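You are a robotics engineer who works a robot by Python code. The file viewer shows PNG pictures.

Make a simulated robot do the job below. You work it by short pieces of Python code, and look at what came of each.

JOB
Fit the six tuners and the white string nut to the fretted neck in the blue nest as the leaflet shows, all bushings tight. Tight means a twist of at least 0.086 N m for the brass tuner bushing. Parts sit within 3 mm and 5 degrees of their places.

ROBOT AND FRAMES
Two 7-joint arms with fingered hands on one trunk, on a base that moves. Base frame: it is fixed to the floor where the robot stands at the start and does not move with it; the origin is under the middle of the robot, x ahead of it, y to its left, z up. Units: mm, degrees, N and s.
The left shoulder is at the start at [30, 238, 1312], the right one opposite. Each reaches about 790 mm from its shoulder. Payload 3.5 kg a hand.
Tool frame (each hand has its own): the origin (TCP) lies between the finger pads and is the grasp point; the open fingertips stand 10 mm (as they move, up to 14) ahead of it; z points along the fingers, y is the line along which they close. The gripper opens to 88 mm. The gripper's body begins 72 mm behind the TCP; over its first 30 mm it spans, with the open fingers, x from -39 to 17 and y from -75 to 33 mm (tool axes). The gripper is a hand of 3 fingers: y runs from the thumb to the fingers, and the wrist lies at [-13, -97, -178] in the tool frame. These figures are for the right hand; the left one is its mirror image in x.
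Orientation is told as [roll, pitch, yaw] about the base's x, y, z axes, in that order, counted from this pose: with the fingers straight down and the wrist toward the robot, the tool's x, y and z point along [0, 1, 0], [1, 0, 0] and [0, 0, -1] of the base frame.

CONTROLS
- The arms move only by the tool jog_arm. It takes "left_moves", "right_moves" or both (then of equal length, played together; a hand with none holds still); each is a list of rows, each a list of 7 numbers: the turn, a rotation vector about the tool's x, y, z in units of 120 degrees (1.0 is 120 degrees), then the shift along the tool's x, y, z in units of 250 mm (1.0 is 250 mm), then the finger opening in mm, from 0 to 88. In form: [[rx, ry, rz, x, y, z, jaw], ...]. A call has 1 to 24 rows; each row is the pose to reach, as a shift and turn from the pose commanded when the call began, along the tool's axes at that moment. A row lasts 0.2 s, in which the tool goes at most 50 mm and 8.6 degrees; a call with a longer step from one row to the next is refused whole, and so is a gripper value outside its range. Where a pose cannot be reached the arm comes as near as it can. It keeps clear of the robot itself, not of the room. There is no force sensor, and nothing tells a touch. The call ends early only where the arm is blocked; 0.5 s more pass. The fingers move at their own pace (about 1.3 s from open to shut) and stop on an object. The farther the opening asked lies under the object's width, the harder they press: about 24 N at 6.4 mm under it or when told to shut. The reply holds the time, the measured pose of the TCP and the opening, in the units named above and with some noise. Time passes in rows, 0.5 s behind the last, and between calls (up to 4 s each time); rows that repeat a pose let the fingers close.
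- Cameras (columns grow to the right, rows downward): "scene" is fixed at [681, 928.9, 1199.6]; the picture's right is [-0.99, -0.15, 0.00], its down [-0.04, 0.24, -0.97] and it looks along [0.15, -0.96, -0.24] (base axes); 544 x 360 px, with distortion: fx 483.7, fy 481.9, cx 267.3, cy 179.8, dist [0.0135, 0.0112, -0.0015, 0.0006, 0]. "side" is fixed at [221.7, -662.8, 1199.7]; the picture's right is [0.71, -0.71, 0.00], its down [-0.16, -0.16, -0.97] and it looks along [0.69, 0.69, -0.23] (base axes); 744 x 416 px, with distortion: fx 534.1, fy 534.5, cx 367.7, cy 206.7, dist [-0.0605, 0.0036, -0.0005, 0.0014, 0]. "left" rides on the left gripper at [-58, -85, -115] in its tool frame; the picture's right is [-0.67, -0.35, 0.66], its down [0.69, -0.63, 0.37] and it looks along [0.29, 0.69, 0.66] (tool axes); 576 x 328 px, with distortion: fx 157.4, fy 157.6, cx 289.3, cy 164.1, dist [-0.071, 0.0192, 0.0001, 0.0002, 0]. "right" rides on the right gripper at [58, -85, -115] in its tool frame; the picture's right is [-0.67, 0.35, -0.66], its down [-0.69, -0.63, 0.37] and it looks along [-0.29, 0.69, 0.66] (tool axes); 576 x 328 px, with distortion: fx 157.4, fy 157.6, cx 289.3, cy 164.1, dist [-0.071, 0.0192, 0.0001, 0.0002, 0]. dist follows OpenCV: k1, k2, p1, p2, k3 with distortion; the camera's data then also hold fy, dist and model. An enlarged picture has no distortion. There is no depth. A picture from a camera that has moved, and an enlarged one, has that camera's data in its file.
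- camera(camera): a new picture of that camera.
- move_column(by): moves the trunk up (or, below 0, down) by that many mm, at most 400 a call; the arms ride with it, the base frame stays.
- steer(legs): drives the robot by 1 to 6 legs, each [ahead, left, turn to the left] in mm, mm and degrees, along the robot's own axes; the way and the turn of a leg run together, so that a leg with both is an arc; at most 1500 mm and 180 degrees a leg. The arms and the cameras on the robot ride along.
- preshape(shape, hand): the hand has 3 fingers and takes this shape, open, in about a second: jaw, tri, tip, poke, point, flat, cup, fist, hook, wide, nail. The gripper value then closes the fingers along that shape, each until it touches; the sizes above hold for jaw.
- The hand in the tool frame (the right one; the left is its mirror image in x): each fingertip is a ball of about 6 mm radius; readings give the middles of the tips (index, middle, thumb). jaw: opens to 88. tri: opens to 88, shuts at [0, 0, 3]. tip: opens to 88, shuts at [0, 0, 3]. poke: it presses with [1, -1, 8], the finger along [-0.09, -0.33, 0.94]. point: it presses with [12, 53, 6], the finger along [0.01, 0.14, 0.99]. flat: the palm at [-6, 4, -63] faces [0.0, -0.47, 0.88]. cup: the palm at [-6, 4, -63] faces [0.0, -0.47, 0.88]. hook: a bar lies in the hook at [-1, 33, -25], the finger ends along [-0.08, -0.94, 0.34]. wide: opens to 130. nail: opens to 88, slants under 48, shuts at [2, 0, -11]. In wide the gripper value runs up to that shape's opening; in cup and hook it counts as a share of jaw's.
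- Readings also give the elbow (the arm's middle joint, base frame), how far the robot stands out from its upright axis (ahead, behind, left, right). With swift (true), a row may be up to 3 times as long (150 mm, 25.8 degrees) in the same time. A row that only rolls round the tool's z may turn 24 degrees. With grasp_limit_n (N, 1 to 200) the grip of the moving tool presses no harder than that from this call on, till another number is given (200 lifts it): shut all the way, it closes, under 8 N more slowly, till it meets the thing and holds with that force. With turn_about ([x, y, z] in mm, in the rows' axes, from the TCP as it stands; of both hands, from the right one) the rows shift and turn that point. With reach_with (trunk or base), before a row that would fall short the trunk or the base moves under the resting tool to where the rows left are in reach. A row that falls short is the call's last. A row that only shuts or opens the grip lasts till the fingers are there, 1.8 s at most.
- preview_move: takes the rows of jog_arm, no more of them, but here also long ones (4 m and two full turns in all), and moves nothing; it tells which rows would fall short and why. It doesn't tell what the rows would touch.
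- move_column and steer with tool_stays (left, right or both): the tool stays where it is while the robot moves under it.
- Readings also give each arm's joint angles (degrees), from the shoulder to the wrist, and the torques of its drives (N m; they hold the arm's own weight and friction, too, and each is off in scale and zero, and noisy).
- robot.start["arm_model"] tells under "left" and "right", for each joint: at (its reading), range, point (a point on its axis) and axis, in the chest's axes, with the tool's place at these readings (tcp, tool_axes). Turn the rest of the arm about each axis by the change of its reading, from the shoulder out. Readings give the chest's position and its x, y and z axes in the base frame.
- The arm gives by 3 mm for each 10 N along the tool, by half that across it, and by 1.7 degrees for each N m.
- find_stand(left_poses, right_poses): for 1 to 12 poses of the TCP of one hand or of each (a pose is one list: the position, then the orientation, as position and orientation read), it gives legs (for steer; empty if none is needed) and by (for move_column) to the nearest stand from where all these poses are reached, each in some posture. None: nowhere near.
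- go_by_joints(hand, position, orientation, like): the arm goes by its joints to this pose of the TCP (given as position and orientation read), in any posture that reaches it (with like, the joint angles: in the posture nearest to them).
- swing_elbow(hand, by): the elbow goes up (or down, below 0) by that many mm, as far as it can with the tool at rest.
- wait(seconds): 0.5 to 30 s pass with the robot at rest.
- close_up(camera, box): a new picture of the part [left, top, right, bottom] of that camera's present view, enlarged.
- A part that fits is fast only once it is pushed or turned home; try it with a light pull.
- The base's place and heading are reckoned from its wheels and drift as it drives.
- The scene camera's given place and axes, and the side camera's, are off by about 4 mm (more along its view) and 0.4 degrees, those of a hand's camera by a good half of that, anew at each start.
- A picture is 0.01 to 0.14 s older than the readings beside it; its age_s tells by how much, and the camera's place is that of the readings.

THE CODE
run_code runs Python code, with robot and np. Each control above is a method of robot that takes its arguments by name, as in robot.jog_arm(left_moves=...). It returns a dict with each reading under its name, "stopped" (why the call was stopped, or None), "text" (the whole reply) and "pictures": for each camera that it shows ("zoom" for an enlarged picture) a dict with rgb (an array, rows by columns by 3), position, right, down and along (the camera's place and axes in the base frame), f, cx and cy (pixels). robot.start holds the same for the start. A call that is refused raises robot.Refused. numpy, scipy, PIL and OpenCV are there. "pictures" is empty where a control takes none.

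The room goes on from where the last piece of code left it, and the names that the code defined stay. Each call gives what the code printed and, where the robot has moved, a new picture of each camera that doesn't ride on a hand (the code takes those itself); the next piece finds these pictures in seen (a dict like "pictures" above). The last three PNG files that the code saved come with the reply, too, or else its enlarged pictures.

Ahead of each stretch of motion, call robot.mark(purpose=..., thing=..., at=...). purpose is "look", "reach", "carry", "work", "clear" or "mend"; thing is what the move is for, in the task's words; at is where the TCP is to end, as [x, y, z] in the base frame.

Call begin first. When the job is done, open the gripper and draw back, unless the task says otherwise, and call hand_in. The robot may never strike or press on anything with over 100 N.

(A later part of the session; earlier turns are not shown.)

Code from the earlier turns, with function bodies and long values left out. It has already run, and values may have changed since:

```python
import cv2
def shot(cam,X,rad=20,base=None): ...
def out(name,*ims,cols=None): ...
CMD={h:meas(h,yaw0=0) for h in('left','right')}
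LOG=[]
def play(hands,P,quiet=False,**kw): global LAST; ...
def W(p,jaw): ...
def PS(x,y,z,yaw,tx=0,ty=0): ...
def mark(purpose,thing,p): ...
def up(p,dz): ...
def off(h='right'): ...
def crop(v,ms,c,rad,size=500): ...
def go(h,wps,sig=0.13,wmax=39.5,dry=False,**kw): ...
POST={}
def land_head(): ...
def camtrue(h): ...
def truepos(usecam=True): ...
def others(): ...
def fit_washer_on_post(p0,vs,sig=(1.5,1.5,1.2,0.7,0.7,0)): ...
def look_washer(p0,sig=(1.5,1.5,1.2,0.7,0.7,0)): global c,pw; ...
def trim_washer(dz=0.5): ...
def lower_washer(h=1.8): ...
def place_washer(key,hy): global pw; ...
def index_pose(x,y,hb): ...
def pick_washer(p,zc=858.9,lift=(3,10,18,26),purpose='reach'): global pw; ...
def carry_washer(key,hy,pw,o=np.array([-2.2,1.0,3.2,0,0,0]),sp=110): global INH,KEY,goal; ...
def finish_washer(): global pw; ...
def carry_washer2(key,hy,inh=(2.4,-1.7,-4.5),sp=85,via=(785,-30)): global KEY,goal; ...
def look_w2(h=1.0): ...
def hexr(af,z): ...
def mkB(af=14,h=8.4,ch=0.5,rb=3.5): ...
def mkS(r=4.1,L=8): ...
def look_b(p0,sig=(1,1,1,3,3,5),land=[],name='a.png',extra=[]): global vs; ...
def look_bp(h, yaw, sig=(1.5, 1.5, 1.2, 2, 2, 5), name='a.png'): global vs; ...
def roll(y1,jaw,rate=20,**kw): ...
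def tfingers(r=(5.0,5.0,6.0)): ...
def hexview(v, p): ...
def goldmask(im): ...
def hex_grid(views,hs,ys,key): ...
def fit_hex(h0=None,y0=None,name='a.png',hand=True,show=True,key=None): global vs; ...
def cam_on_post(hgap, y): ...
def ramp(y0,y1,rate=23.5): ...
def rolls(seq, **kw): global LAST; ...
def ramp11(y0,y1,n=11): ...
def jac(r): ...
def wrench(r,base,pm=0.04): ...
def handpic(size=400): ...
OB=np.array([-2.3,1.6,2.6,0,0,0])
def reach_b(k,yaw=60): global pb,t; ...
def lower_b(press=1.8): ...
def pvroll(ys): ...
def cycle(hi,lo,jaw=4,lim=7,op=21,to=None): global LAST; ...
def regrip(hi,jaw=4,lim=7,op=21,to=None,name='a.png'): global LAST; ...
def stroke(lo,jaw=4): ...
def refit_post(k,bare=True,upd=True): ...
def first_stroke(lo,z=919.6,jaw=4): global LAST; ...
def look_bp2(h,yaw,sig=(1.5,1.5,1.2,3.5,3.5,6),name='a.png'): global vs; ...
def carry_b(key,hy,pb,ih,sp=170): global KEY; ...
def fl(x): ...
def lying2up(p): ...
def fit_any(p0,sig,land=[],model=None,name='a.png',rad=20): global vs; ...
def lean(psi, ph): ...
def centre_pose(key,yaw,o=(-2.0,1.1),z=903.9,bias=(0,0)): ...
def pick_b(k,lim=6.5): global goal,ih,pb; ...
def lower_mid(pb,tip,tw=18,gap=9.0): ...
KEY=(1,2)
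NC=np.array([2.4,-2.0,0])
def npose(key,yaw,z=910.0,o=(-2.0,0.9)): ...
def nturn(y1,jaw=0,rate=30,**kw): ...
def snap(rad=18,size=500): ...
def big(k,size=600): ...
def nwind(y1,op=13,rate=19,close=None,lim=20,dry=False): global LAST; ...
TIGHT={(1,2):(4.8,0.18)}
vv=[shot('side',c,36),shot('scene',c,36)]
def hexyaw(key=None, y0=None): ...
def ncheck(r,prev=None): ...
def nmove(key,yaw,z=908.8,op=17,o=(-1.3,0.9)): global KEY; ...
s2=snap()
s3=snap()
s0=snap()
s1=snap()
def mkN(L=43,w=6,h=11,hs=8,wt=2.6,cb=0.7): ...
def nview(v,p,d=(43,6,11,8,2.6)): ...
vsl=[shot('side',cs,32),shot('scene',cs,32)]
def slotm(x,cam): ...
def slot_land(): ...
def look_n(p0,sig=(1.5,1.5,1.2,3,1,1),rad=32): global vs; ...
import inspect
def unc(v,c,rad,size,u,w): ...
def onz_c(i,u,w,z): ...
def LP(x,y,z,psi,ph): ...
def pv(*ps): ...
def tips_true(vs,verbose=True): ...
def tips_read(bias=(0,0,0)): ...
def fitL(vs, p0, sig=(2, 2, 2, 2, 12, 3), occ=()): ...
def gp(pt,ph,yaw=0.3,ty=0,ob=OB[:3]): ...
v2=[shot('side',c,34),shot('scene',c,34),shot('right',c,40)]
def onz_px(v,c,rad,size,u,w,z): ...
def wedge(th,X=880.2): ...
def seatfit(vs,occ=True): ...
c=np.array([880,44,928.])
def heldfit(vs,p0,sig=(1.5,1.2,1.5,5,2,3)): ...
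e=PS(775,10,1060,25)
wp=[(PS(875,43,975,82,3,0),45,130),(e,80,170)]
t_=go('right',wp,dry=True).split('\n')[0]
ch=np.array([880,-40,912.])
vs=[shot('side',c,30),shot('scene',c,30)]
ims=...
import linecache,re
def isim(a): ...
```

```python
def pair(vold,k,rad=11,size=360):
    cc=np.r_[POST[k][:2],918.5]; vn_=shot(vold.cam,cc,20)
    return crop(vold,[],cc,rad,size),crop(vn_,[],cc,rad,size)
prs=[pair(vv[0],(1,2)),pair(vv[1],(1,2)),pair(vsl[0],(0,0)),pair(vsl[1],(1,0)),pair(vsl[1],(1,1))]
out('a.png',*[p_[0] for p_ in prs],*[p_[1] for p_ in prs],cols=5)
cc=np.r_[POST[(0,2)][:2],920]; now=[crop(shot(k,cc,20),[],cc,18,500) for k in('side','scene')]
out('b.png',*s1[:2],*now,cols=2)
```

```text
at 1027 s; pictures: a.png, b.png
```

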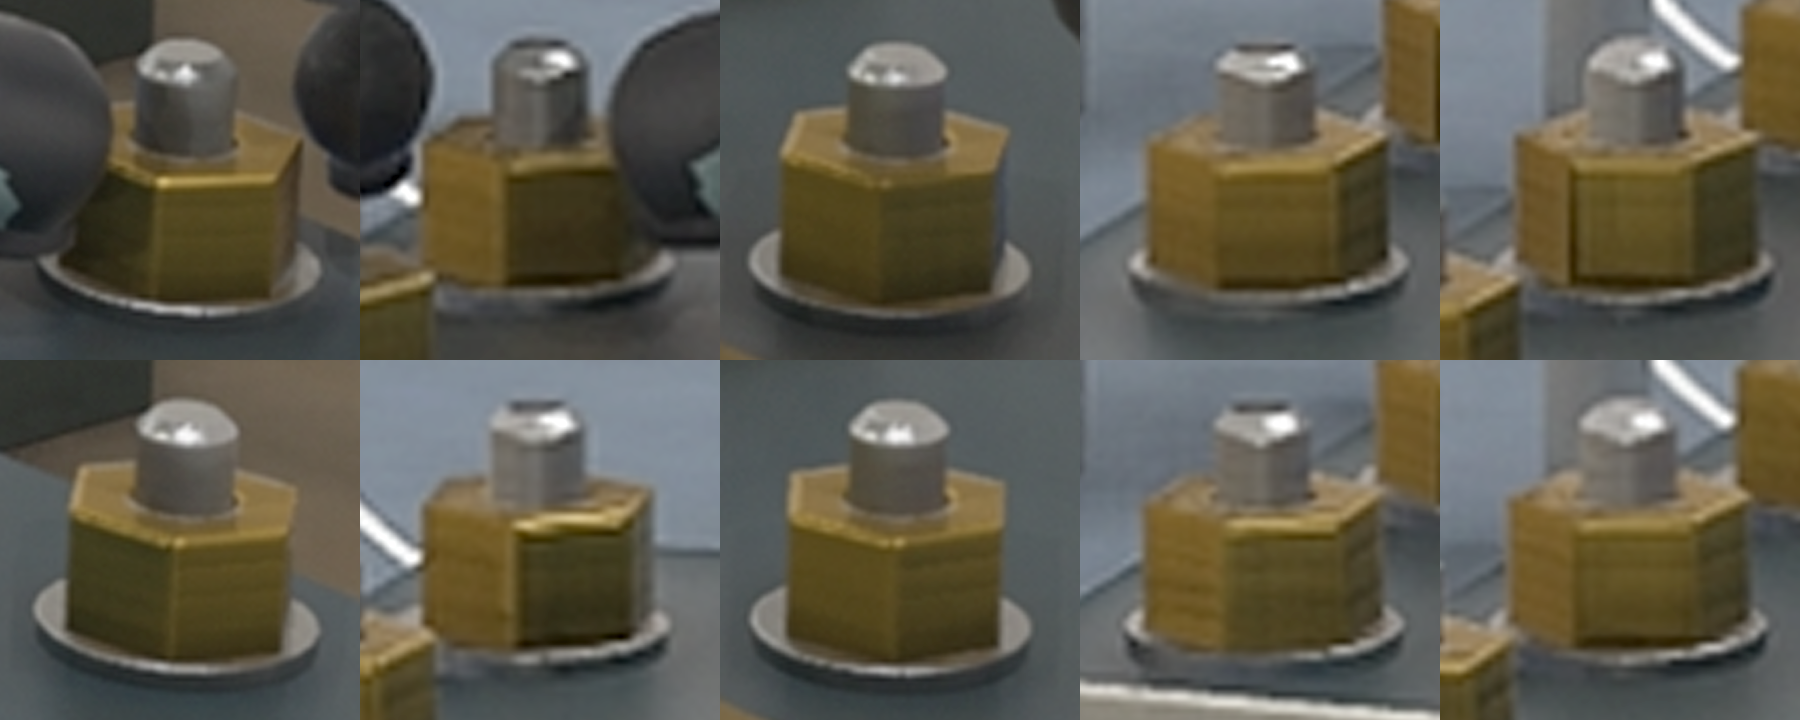

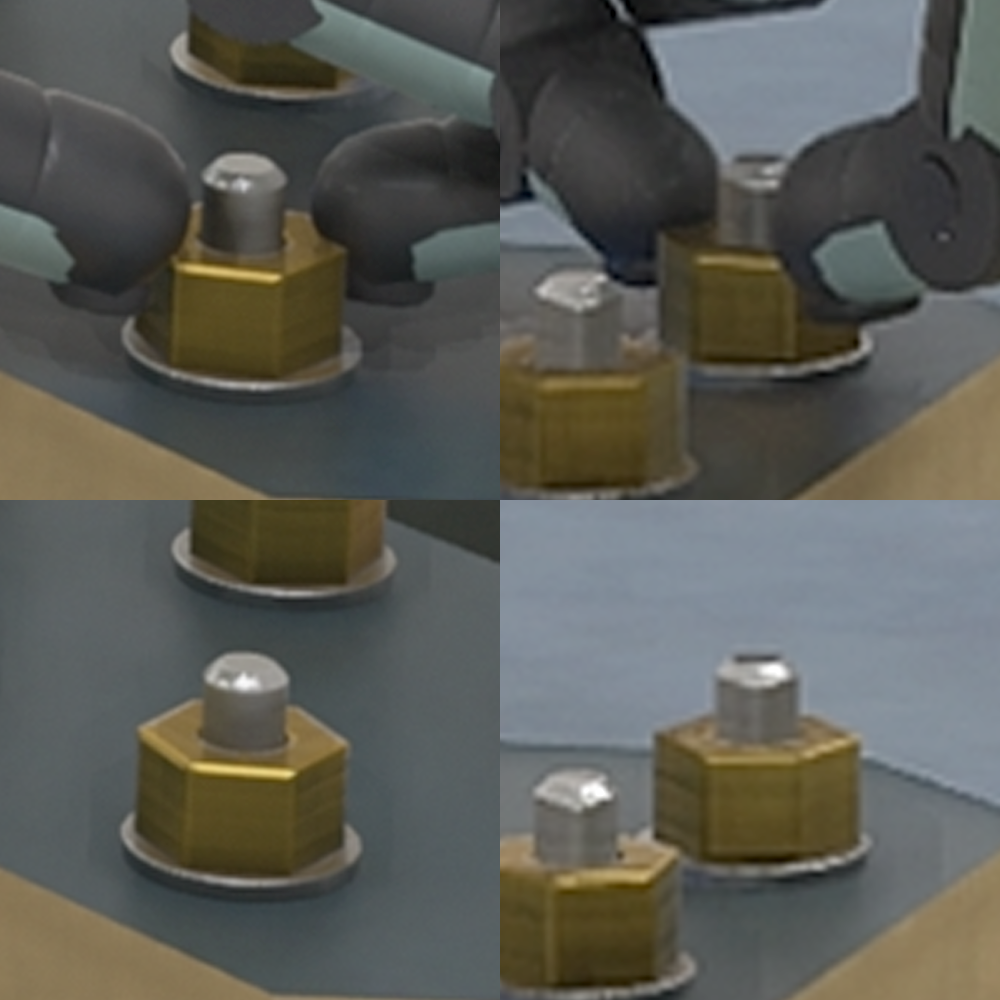

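```python
rows=[]
for l in LOG:
    if l[0]=='right' and 690<l[3]['time']<912 and l[3]['right_shape']=='nail': rows.append(l)
prev=None
for i,l in enumerate(rows):
    r=l[3]; k=min(POST,key=lambda k:np.linalg.norm(POST[k][:2]-l[1][:2]))
    print(r['time'],k,'z %.0f yaw %.0f'%(l[1][2],l[1][5]),'op',r['right_opening'],'tips',r['right_fingertips'][0][:2],r['right_fingertips'][2][:2],'tq',r['right_joint torques'][4:])
vnow=shot('side',np.array([880,-10,920.]),40)
ks=[(0,0),(1,0),(0,1)]
out('a.png',*[crop(v_,[],np.r_[POST[k][:2],918.5],11,400) for v_ in(vsl[0],v2[0],vnow) for k in ks],cols=3)
```

```text
801.1 (1, 2) z 928 yaw 48 op 18.6 tips [1.4, 12.3] [2.1, -17.3] tq [0.1, -0.12, 0.0]
802.3 (1, 2) z 909 yaw 48 op 15.3 tips [1.4, 12.3] [1.9, -14.1] tq [0.07, -0.14, -0.04]
803.8 (1, 2) z 909 yaw 48 op 6.7 tips [3.3, 8.1] [1.2, -12.6] tq [-0.06, -0.25, -0.03]
805.3 (1, 2) z 909 yaw 18 op 7.1 tips [3.3, 8.1] [1.2, -12.7] tq [-0.11, 0.01, 0.0]
806.9 (1, 2) z 909 yaw -17 op 7.1 tips [3.3, 8.1] [1.7, -12.4] tq [-0.08, 0.11, 0.01]
808.4 (1, 2) z 909 yaw -52 op 6.9 tips [3.3, 8.1] [0.0, -12.6] tq [-0.24, 0.25, -0.05]
809.6 (1, 2) z 909 yaw -74 op 6.2 tips [3.3, 8.1] [0.0, -12.6] tq [-0.2, 0.16, -0.05]
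810.9 (1, 2) z 909 yaw -74 op 13.2 tips [2.3, 12.4] [1.4, -14.2] tq [-0.23, -0.52, -0.08]
814.0 (1, 2) z 909 yaw 50 op 7.4 tips [3.8, 8.1] [1.7, -13.4] tq [0.01, 0.0, -0.04]
816.1 (1, 2) z 909 yaw 5 op 5.7 tips [3.8, 8.1] [0.3, -12.5] tq [0.06, -0.02, 0.07]
817.1 (1, 2) z 909 yaw -7 op 5.7 tips [3.8, 8.4] [-1.4, -13.6] tq [0.16, -0.19, 0.09]
818.1 (1, 2) z 909 yaw -17 op 5.6 tips [3.8, 8.4] [-1.4, -13.6] tq [0.28, 0.07, 0.05]
819.4 (1, 2) z 909 yaw -17 op 15.3 tips [2.4, 12.7] [1.1, -14.0] tq [-0.32, -0.25, -0.04]
823.7 (1, 1) z 909 yaw 97 op 13.8 tips [2.4, 12.2] [1.8, -11.8] tq [0.07, -0.32, -0.04]
825.0 (1, 1) z 909 yaw 97 op 6.1 tips [3.2, 7.6] [2.2, -10.4] tq [-0.16, -0.17, -0.08]
827.4 (1, 1) z 909 yaw 27 op 2.9 tips [3.0, 6.8] [0.0, -10.5] tq [0.08, 0.44, 0.09]
828.7 (1, 1) z 909 yaw 27 op 17.5 tips [2.3, 12.1] [-1.3, -16.4] tq [0.01, -0.02, -0.03]
830.0 (1, 1) z 909 yaw 23 op 17.6 tips [1.3, 15.2] [1.8, -16.0] tq [-0.19, -0.25, -0.02]
831.3 (1, 1) z 909 yaw 23 op 8.2 tips [2.7, 8.6] [1.6, -12.1] tq [-0.05, 0.06, -0.06]
833.2 (1, 1) z 909 yaw -22 op 6.6 tips [2.7, 8.6] [0.9, -11.3] tq [0.28, -0.43, -0.09]
834.9 (1, 1) z 909 yaw -60 op 6.2 tips [2.7, 8.6] [0.9, -11.3] tq [0.82, -0.3, -0.08]
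836.0 (1, 1) z 909 yaw -78 op 6.2 tips [2.7, 8.6] [0.9, -11.3] tq [0.75, -0.15, -0.06]
837.3 (1, 1) z 909 yaw -78 op 14.3 tips [2.5, 13.8] [1.6, -13.5] tq [-0.35, -0.48, -0.05]
839.6 (1, 1) z 909 yaw 57 op 15.6 tips [2.2, 13.8] [1.7, -14.1] tq [0.13, -0.06, 0.0]
840.9 (1, 1) z 909 yaw 57 op 7.2 tips [2.5, 8.4] [2.5, -12.9] tq [0.03, 0.03, -0.03]
842.7 (1, 1) z 909 yaw 17 op 6.2 tips [2.5, 8.4] [-4.1, -13.5] tq [-0.14, -1.26, -0.06]
844.0 (1, 1) z 909 yaw 17 op 18.0 tips [2.1, 13.1] [-2.0, -16.5] tq [-0.14, -0.08, -0.06]
847.5 (1, 0) z 909 yaw 106 op 16.9 tips [2.1, 13.1] [2.2, -15.3] tq [0.26, 0.07, 0.03]
849.0 (1, 0) z 909 yaw 106 op 5.2 tips [2.8, 6.6] [1.5, -14.0] tq [-0.03, 0.07, -0.08]
851.8 (1, 0) z 909 yaw 21 op 4.5 tips [2.8, 6.6] [0.7, -13.1] tq [0.18, 0.31, 0.04]
853.4 (1, 0) z 909 yaw -9 op 4.3 tips [2.0, 7.1] [-0.8, -12.9] tq [0.41, 0.52, 0.04]
854.4 (1, 0) z 909 yaw -23 op 4.3 tips [2.0, 7.1] [-0.8, -12.9] tq [0.47, 0.52, 0.15]
855.7 (1, 0) z 909 yaw -23 op 17.6 tips [1.4, 14.6] [1.4, -16.3] tq [-0.32, -0.35, -0.08]
858.3 (0, 0) z 909 yaw 23 op 16.5 tips [1.4, 13.6] [2.6, -15.5] tq [-0.19, -0.23, -0.01]
859.6 (0, 0) z 909 yaw 23 op 6.7 tips [2.9, 7.8] [1.9, -13.3] tq [-0.04, 0.02, -0.06]
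861.6 (0, 0) z 909 yaw -22 op 5.9 tips [2.9, 7.8] [0.8, -13.5] tq [0.04, -0.07, 0.02]
863.1 (0, 0) z 909 yaw -50 op 5.9 tips [2.9, 7.8] [0.8, -13.5] tq [0.18, 0.22, 0.02]
864.8 (0, 0) z 909 yaw -76 op 5.7 tips [3.1, 10.4] [-2.3, -12.3] tq [0.86, -0.02, -0.1]
866.2 (0, 0) z 909 yaw -76 op 17.8 tips [1.9, 14.7] [1.7, -15.4] tq [-0.46, -0.42, -0.08]
868.4 (0, 0) z 909 yaw 45 op 17.3 tips [1.9, 14.7] [2.8, -16.2] tq [-0.01, 0.1, -0.07]
871.5 (0, 1) z 909 yaw 111 op 17.3 tips [1.9, 14.7] [2.8, -16.2] tq [0.18, -0.12, -0.03]
872.8 (0, 1) z 909 yaw 111 op 7.0 tips [2.8, 8.3] [2.2, -12.7] tq [0.33, -0.28, -0.05]
875.3 (0, 1) z 909 yaw 41 op 6.3 tips [3.1, 7.9] [1.7, -12.6] tq [0.1, 0.3, 0.11]
877.5 (0, 1) z 909 yaw 6 op 6.2 tips [1.8, 7.9] [0.0, -11.9] tq [0.3, -0.15, 0.04]
878.8 (0, 1) z 909 yaw -18 op 6.3 tips [2.8, 9.3] [-0.2, -13.2] tq [0.65, 0.07, 0.04]
879.6 (0, 1) z 909 yaw -25 op 6.3 tips [2.5, 8.9] [-0.2, -13.2] tq [0.66, -0.06, 0.01]
881.7 (0, 1) z 909 yaw -25 op 17.8 tips [2.1, 15.5] [1.0, -15.2] tq [-0.43, -0.24, -0.03]
885.6 (0, 2) z 909 yaw 81 op 17.8 tips [2.1, 15.5] [1.0, -15.2] tq [0.16, -0.04, -0.01]
886.9 (0, 2) z 909 yaw 81 op 7.0 tips [2.9, 8.1] [2.0, -13.1] tq [0.05, -0.14, -0.01]
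889.5 (0, 2) z 909 yaw 6 op 6.0 tips [2.9, 8.1] [1.4, -13.6] tq [-0.12, -0.26, -0.05]
891.1 (0, 2) z 909 yaw -24 op 5.9 tips [2.9, 8.1] [-0.8, -13.2] tq [0.14, -0.04, 0.06]
891.9 (0, 2) z 909 yaw -37 op 5.9 tips [2.9, 8.1] [-0.8, -13.2] tq [0.12, 0.13, 0.06]
893.2 (0, 2) z 909 yaw -37 op 18.8 tips [1.7, 14.6] [1.3, -15.8] tq [-0.44, -0.28, -0.04]
895.5 (0, 2) z 909 yaw -13 op 6.7 tips [3.1, 7.8] [2.1, -13.0] tq [-0.19, -0.13, -0.06]
897.4 (0, 2) z 909 yaw -43 op 5.6 tips [4.3, 7.7] [-1.7, -13.7] tq [0.53, -0.96, -0.11]
898.8 (0, 2) z 909 yaw -43 op 19.2 tips [1.8, 15.0] [1.3, -15.7] tq [-0.39, -0.38, -0.03]
901.8 (0, 2) z 880 yaw 11 op 44.1 tips [0.5, 27.8] [0.4, -28.3] tq [-0.22, -0.22, -0.02]
903.1 (0, 2) z 868 yaw 11 op 43.4 tips [1.7, 26.9] [0.4, -28.3] tq [-0.2, -0.16, -0.07]
904.2 (0, 2) z 868 yaw 11 op 37.5 tips [1.4, 23.9] [1.2, -26.5] tq [-0.15, -0.15, -0.05]
905.7 (0, 2) z 883 yaw 11 op 36.2 tips [1.2, 23.7] [0.1, -25.8] tq [-0.27, -0.21, -0.03]
910.3 (1, 0) z 926 yaw -2 op 25.7 tips [1.2, 18.8] [1.8, -19.8] tq [-0.41, -0.21, -0.01]
at 1027 s; pictures: a.png
```

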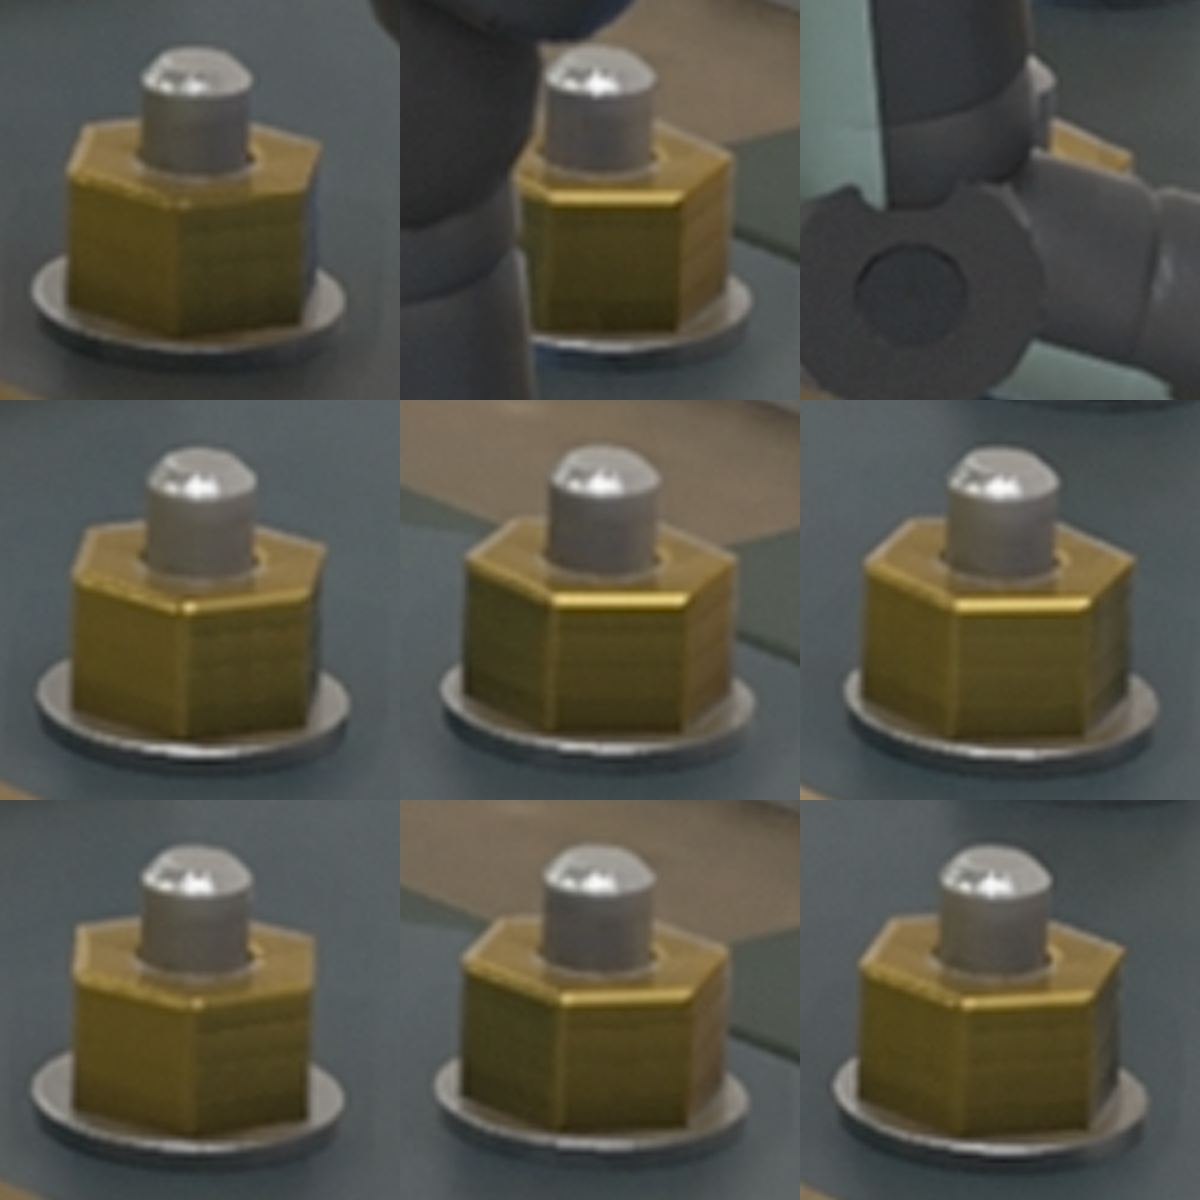

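```python
cb=np.array([850,-58,900.]); nw_=[shot('side',cb,62),shot('scene',cb,50)]
out('a.png',crop(vv[0],[],cb,58,900),crop(nw_[0],[],cb,58,900))
cb2=np.array([845,-40,900.])
out('b.png',crop(vsl[1],[],cb2,45,900),crop(nw_[1],[],cb2,45,900))
```

```text
at 1027 s; pictures: a.png, b.png
```

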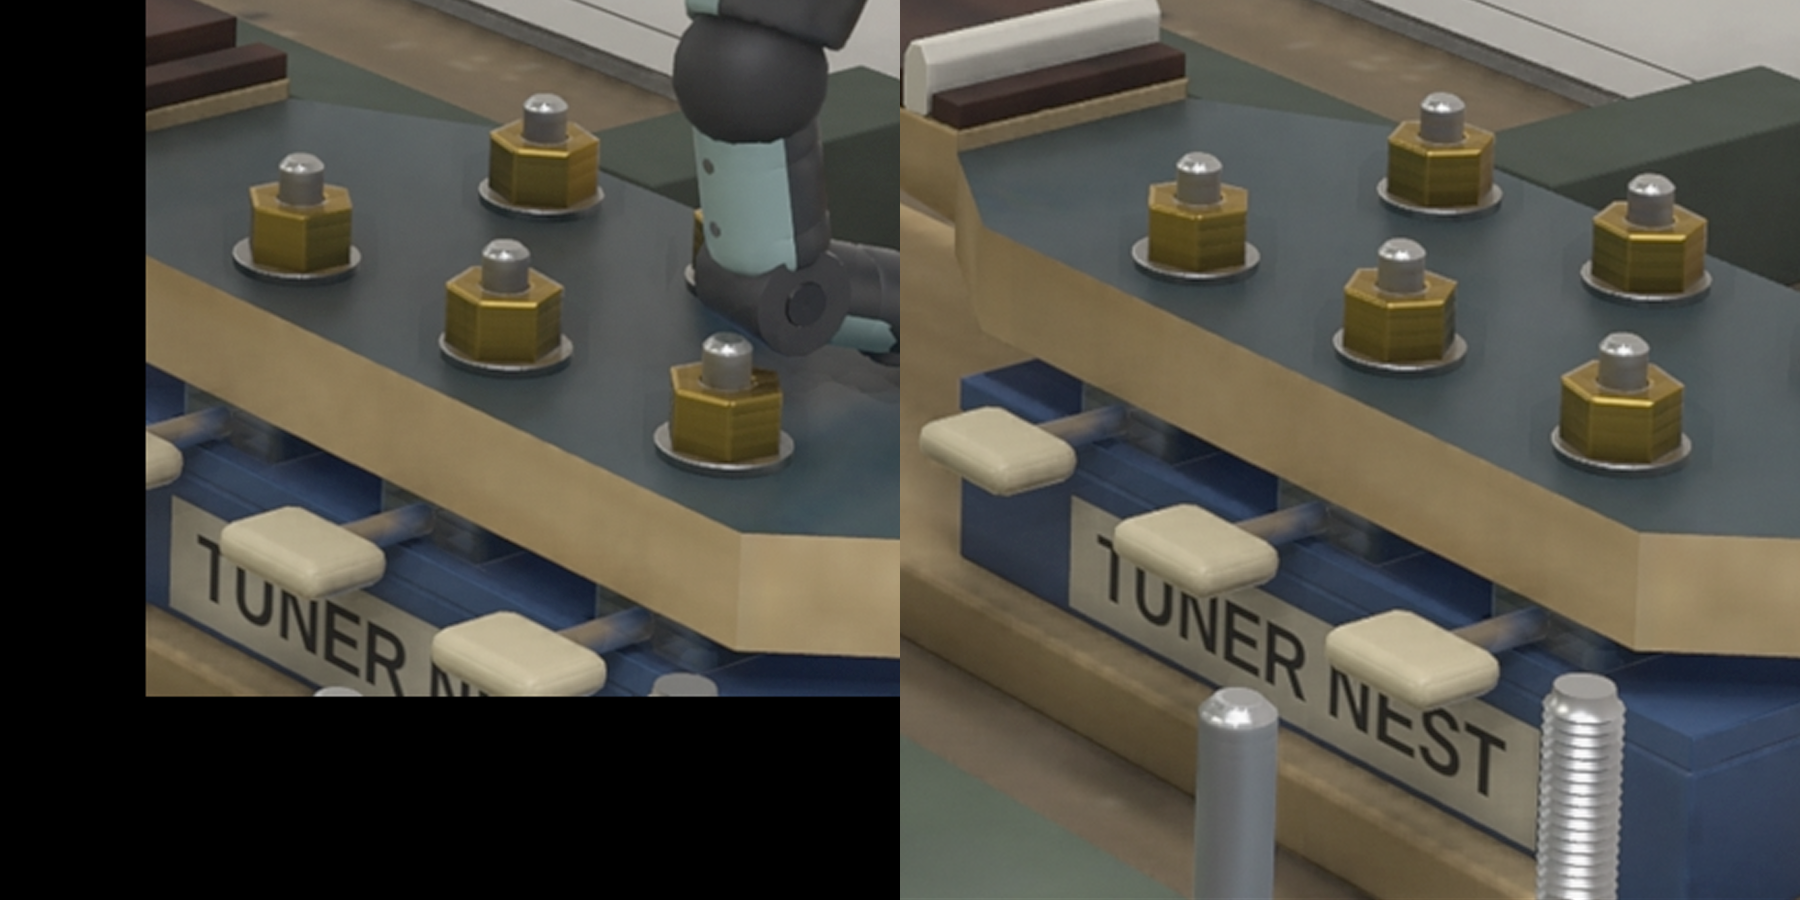

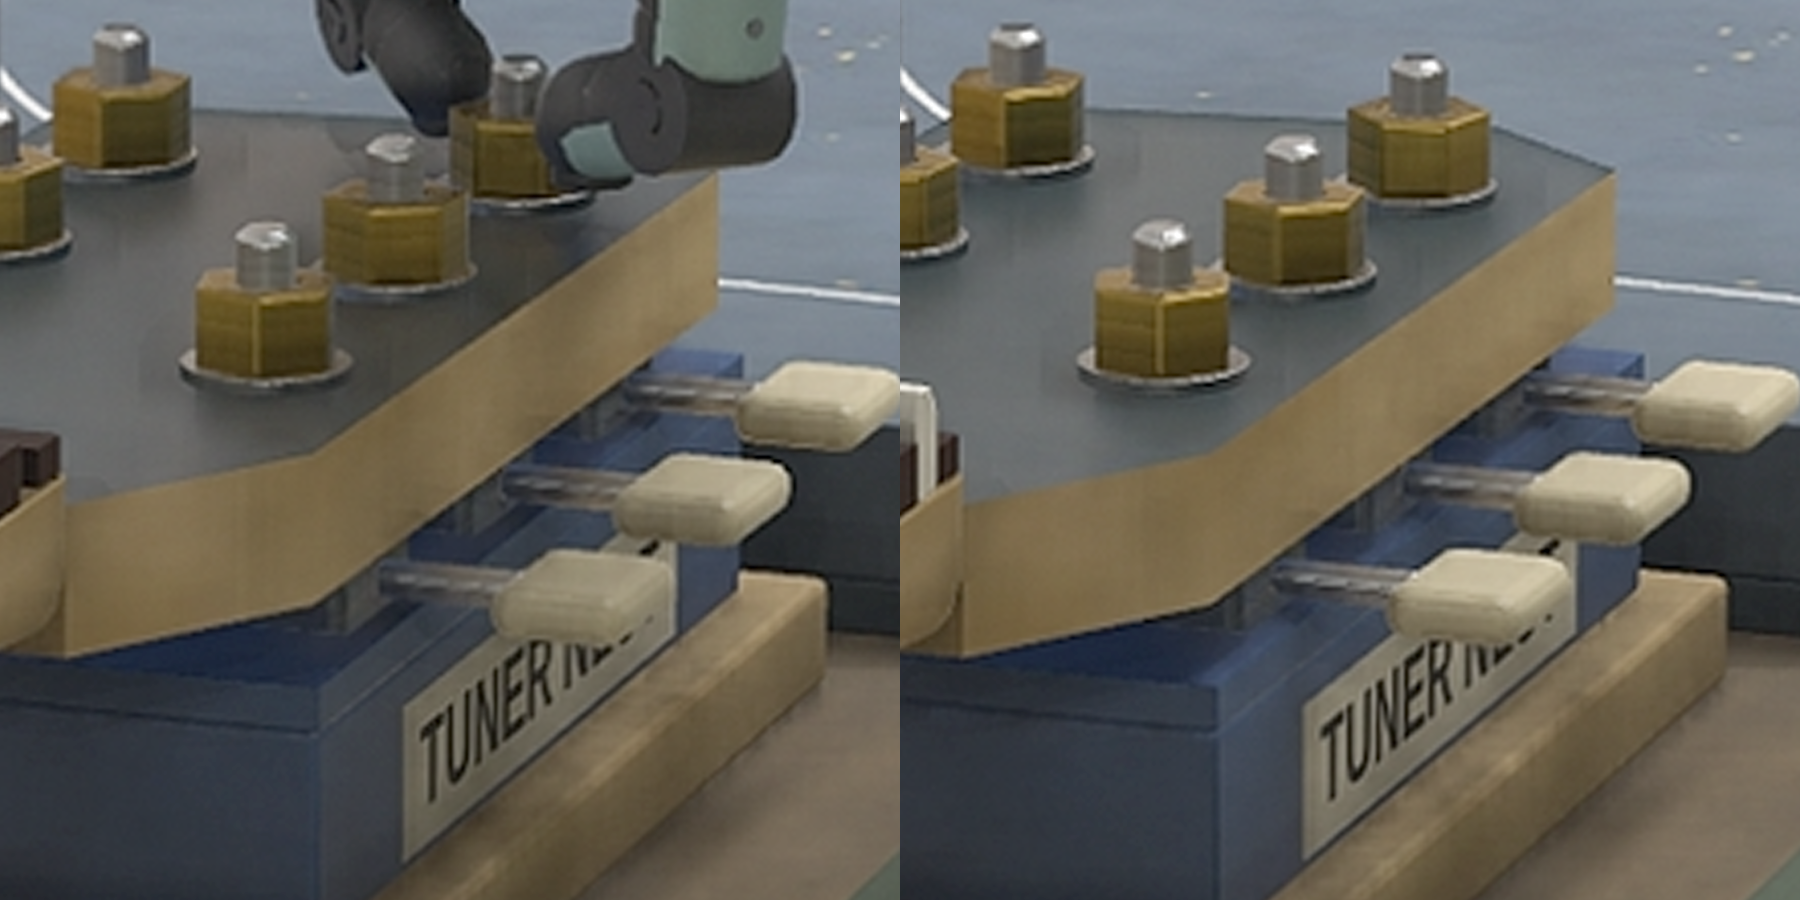

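```python
v_a=shot('side',np.array([880,-58,920.]),60)
LAST=robot.wait(seconds=10)
v_b=shot('side',np.array([880,-58,920.]),60)
out('a.png',*[crop(v_,[],np.r_[POST[k][:2],918.5],10,300) for v_ in(v_a,v_b) for k in sorted(POST)],cols=6)
cc=np.r_[POST[(0,2)][:2],920]
out('b.png',*[a_[0][100:450,80:430] for a_ in(s2,s3,s0,s1)],now[0][100:450,80:430],*[a_[1][100:450,80:430] for a_ in(s2,s3,s0,s1)],now[1][100:450,80:430],cols=5)
print(NC)
```

```text
[ 2.4 -2.   0. ]
at 1037 s; pictures: scene, side, a.png, b.png
```

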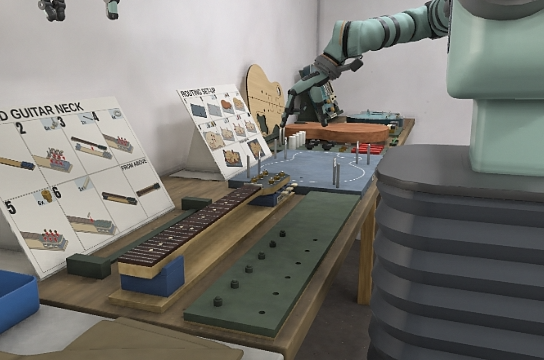

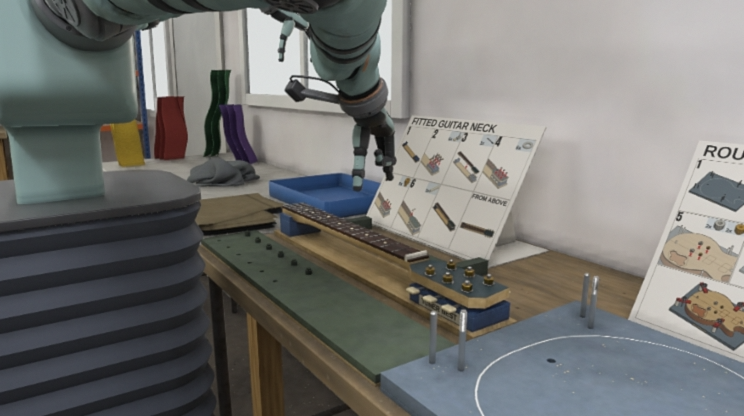

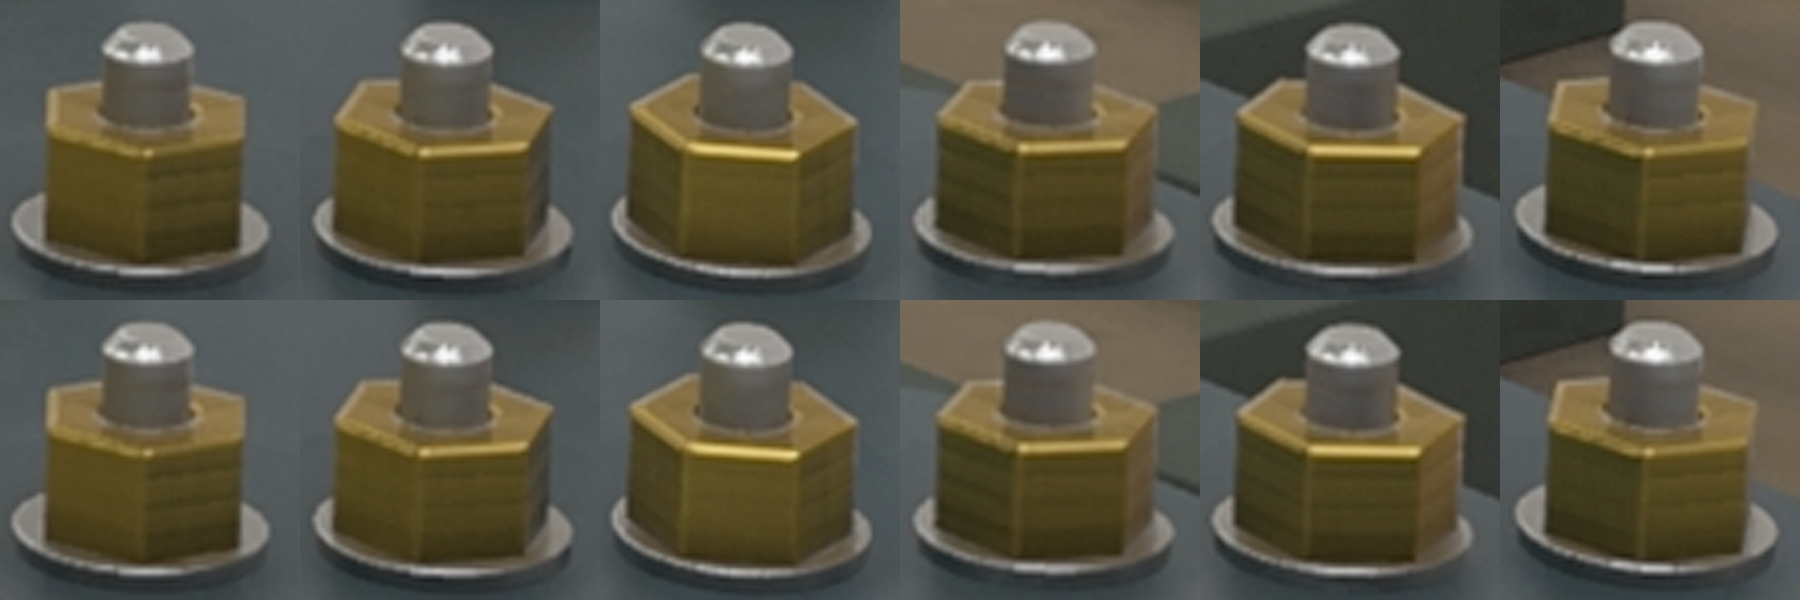

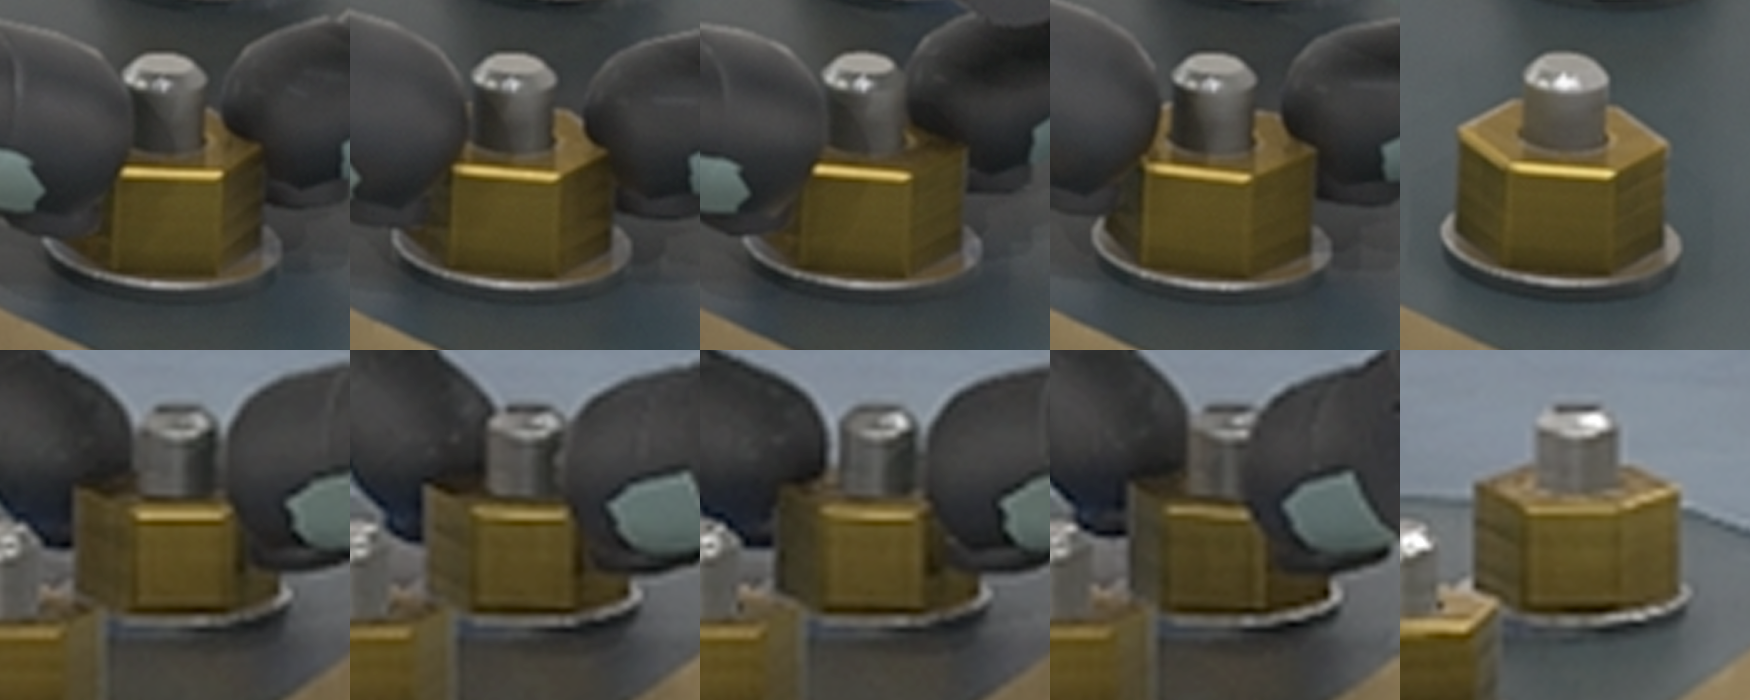

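```python
def edge_angle(key):
    # signed angles of the hex's upright edges from the side camera, for before/after pictures
    cc=np.r_[POST[key][:2],918.5]; return crop(shot('side',cc,16),[],cc,11,400)
def grip_b(key,yaw,first=False,o=(-1.3,0.9)):
    global KEY
    c0=CMD['right'].copy(); g=npose(key,yaw,908.8,o=o); dy=yaw-c0[5]; b=up(g,16); b[5]-=np.clip(0.03*dy,-3,3)
    if first: wp=[(up(g,40)-[6,0,0,0,0,3],17,170),(b,17,70),(up(g,7),17,35),(g,17,20)]
    else:
        a=up(c0,16); a[5]+=np.clip(0.12*dy,-12,12); wp=[(a,17,45),(b,17,70),(up(g,7),17,35),(g,17,20)]
    tx=go('right',wp,sig=0.1,dry=True); assert tx.startswith('every'),tx
    KEY=key; grip_b.before=edge_angle(key); mark('mend','brass tuner bushing',g+OB)
    r0=go('right',wp,sig=0.1); print(r0['right_fingertips'],r0['right_joint torques']); grip_b.im=snap()
    return not(off()[2]>3.9 or r0['right_fingertips'][2][2]<-12.9)
ok=grip_b((1,0),61,first=True); print(ok); out('a.png',*grip_b.im)
```

```text
t 1040.1 right cmd [906.05 -18.87 908.8    0.     0.    61.  ] meas-cmd [-1.33 -0.04  1.6   0.03 -0.36 -0.3 ] open 16.5 elbow [ 604. -192. 1179.] q [ 37.  56. -49.  78. 112. -55. -38.]
[[2.3, 15.5, -10.2], [-7.5, -3.6, -39.4], [2.3, -15.0, -10.9]] [10.13, 8.53, 5.9, 0.26, 0.1, 0.09, -0.02]
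True
at 1040 s; pictures: scene, side, a.png
```

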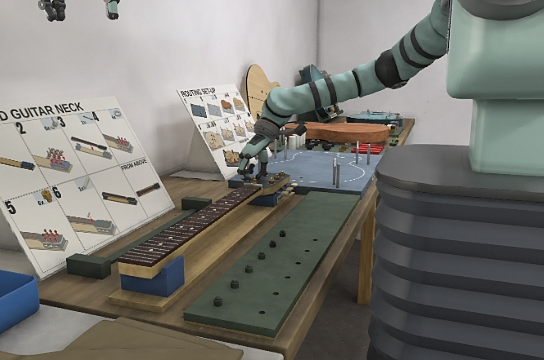

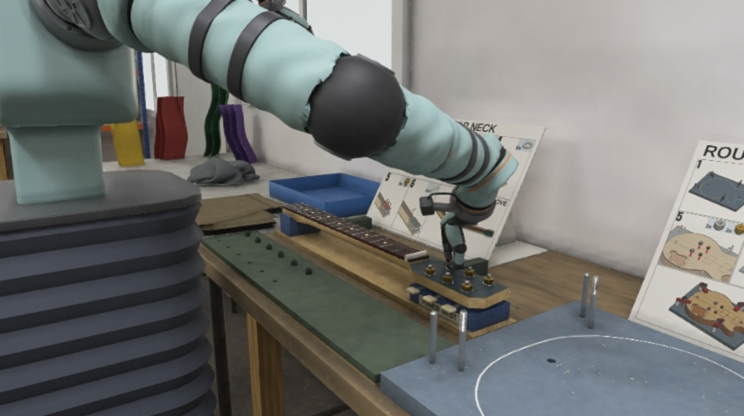

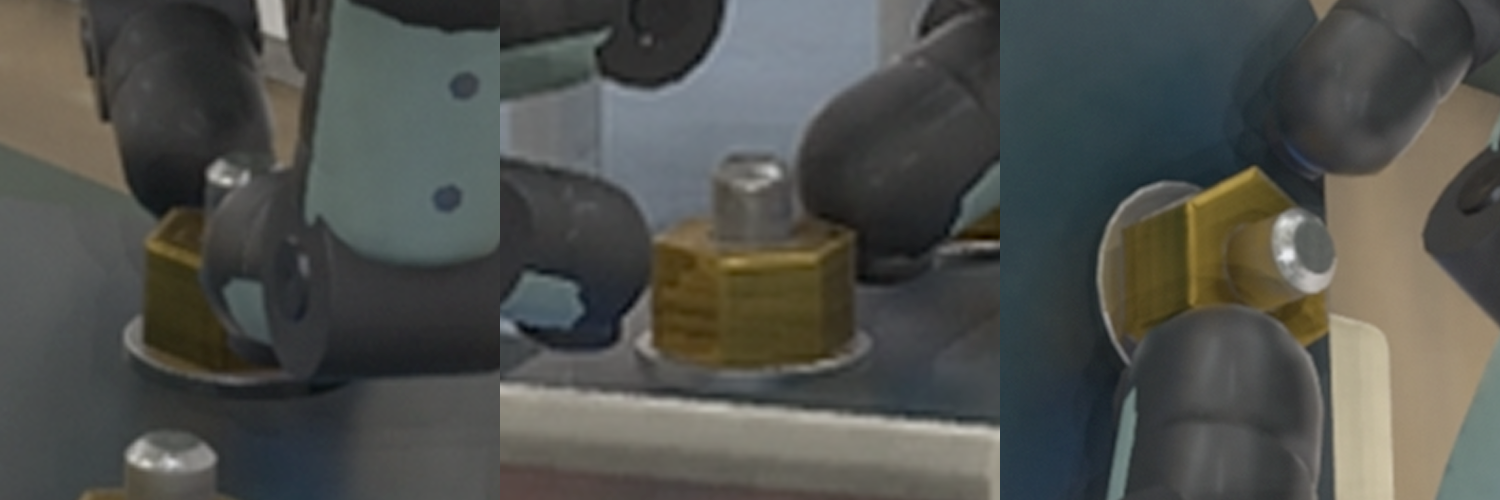

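```python
def snug(dy=-30,lim=21):
    g=CMD['right'].copy(); mark('work','brass tuner bushing',g+OB)
    r=play(['right'],np.array([W(g,0)]),grasp_limit_n=lim,quiet=True); print('shut',r['right_opening'],r['right_fingertips'][::2]); s_0=snap()
    ra=nturn(g[5]+dy,rate=24,quiet=True); print('turned',CMD['right'][5],ra['right_opening'],ra['right_fingertips'][::2],ra['right_joint torques']); s_1=snap()
    snug.ra=ra; snug.ims=s_0+s_1
def let_go():
    r5=play(['right'],np.array([W(CMD['right'],17)]),quiet=True); w=wrench(snug.ra,[r5]); print('twist',w[0],w[1][5]); return snap()
snug(); out('a.png',*snug.ims,cols=3)
```

```text
shut 7.2 [[3.7, 7.9, -9.9], [2.2, -12.9, -11.9]]
turned 31.0 5.7 [[3.7, 7.9, -9.9], [-2.9, -13.9, -11.3]] [8.72, 11.18, 6.35, -0.82, -0.5, -0.12, 0.01]
at 1043 s; pictures: scene, side, a.png
```

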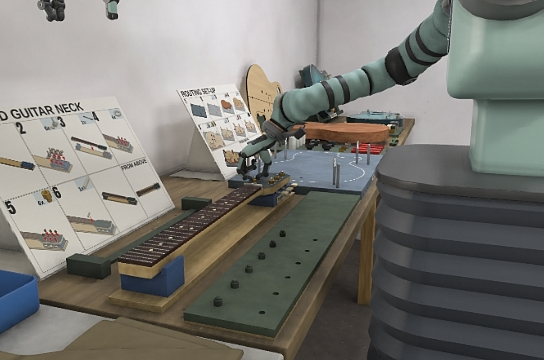

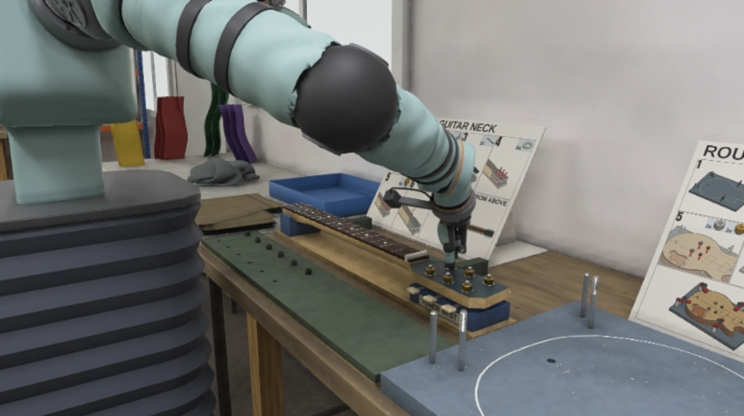

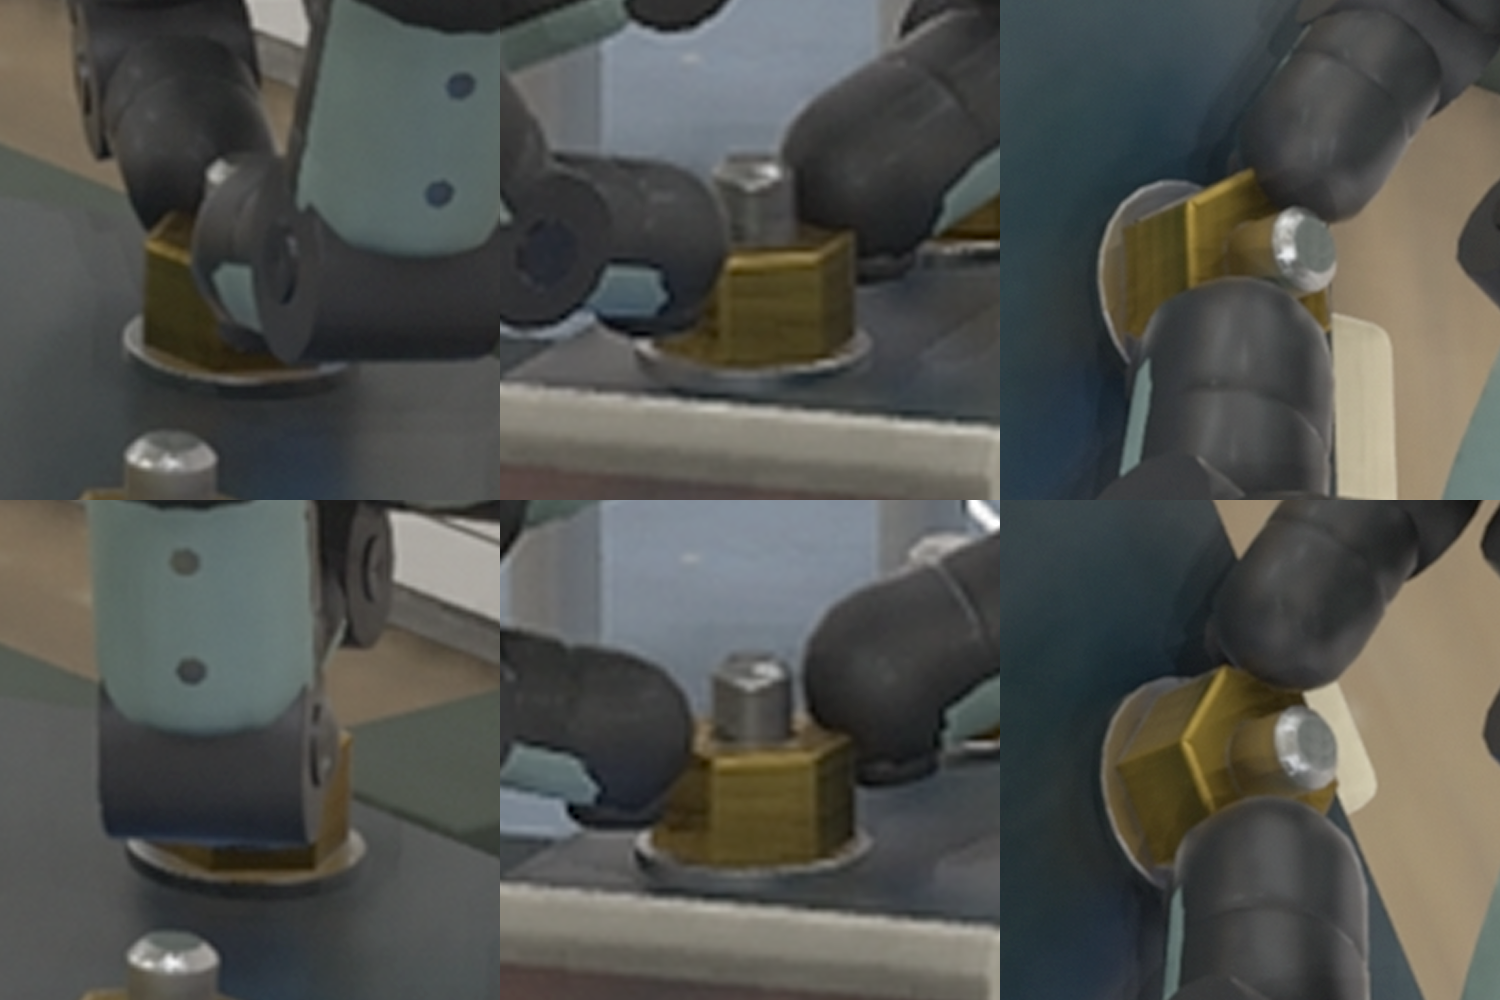

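```python
bf=grip_b.before; let_go()
ok=grip_b((1,1),55); print(ok)
RES={(1,0):(bf,None)}
if ok: snug(-29); out('a.png',*snug.ims,cols=3)
else: out('a.png',*grip_b.im)
```

```text
twist [ 0.24 -3.51  0.95  0.   -0.05 -0.23] 0.032333863453613665
t 1046.8 right cmd [906.35 -58.95 908.8    0.     0.    55.  ] meas-cmd [-0.85 -1.17  2.7   0.25 -0.17 -0.2 ] open 17.9 elbow [ 593. -208. 1185.] q [ 35.  60. -49.  76. 114. -52. -39.]
[[2.5, 14.1, -10.5], [-7.4, -2.8, -39.9], [1.2, -15.1, -11.5]] [9.72, 9.25, 5.6, 0.4, 0.1, 0.13, 0.01]
True
shut 7.9 [[2.2, 7.9, -11.3], [2.7, -13.0, -10.8]]
turned 26.0 6.2 [[2.9, 7.9, -10.6], [-2.8, -13.2, -10.8]] [8.85, 12.09, 6.61, -2.26, -0.75, -0.11, -0.01]
at 1050 s; pictures: scene, side, a.png
```

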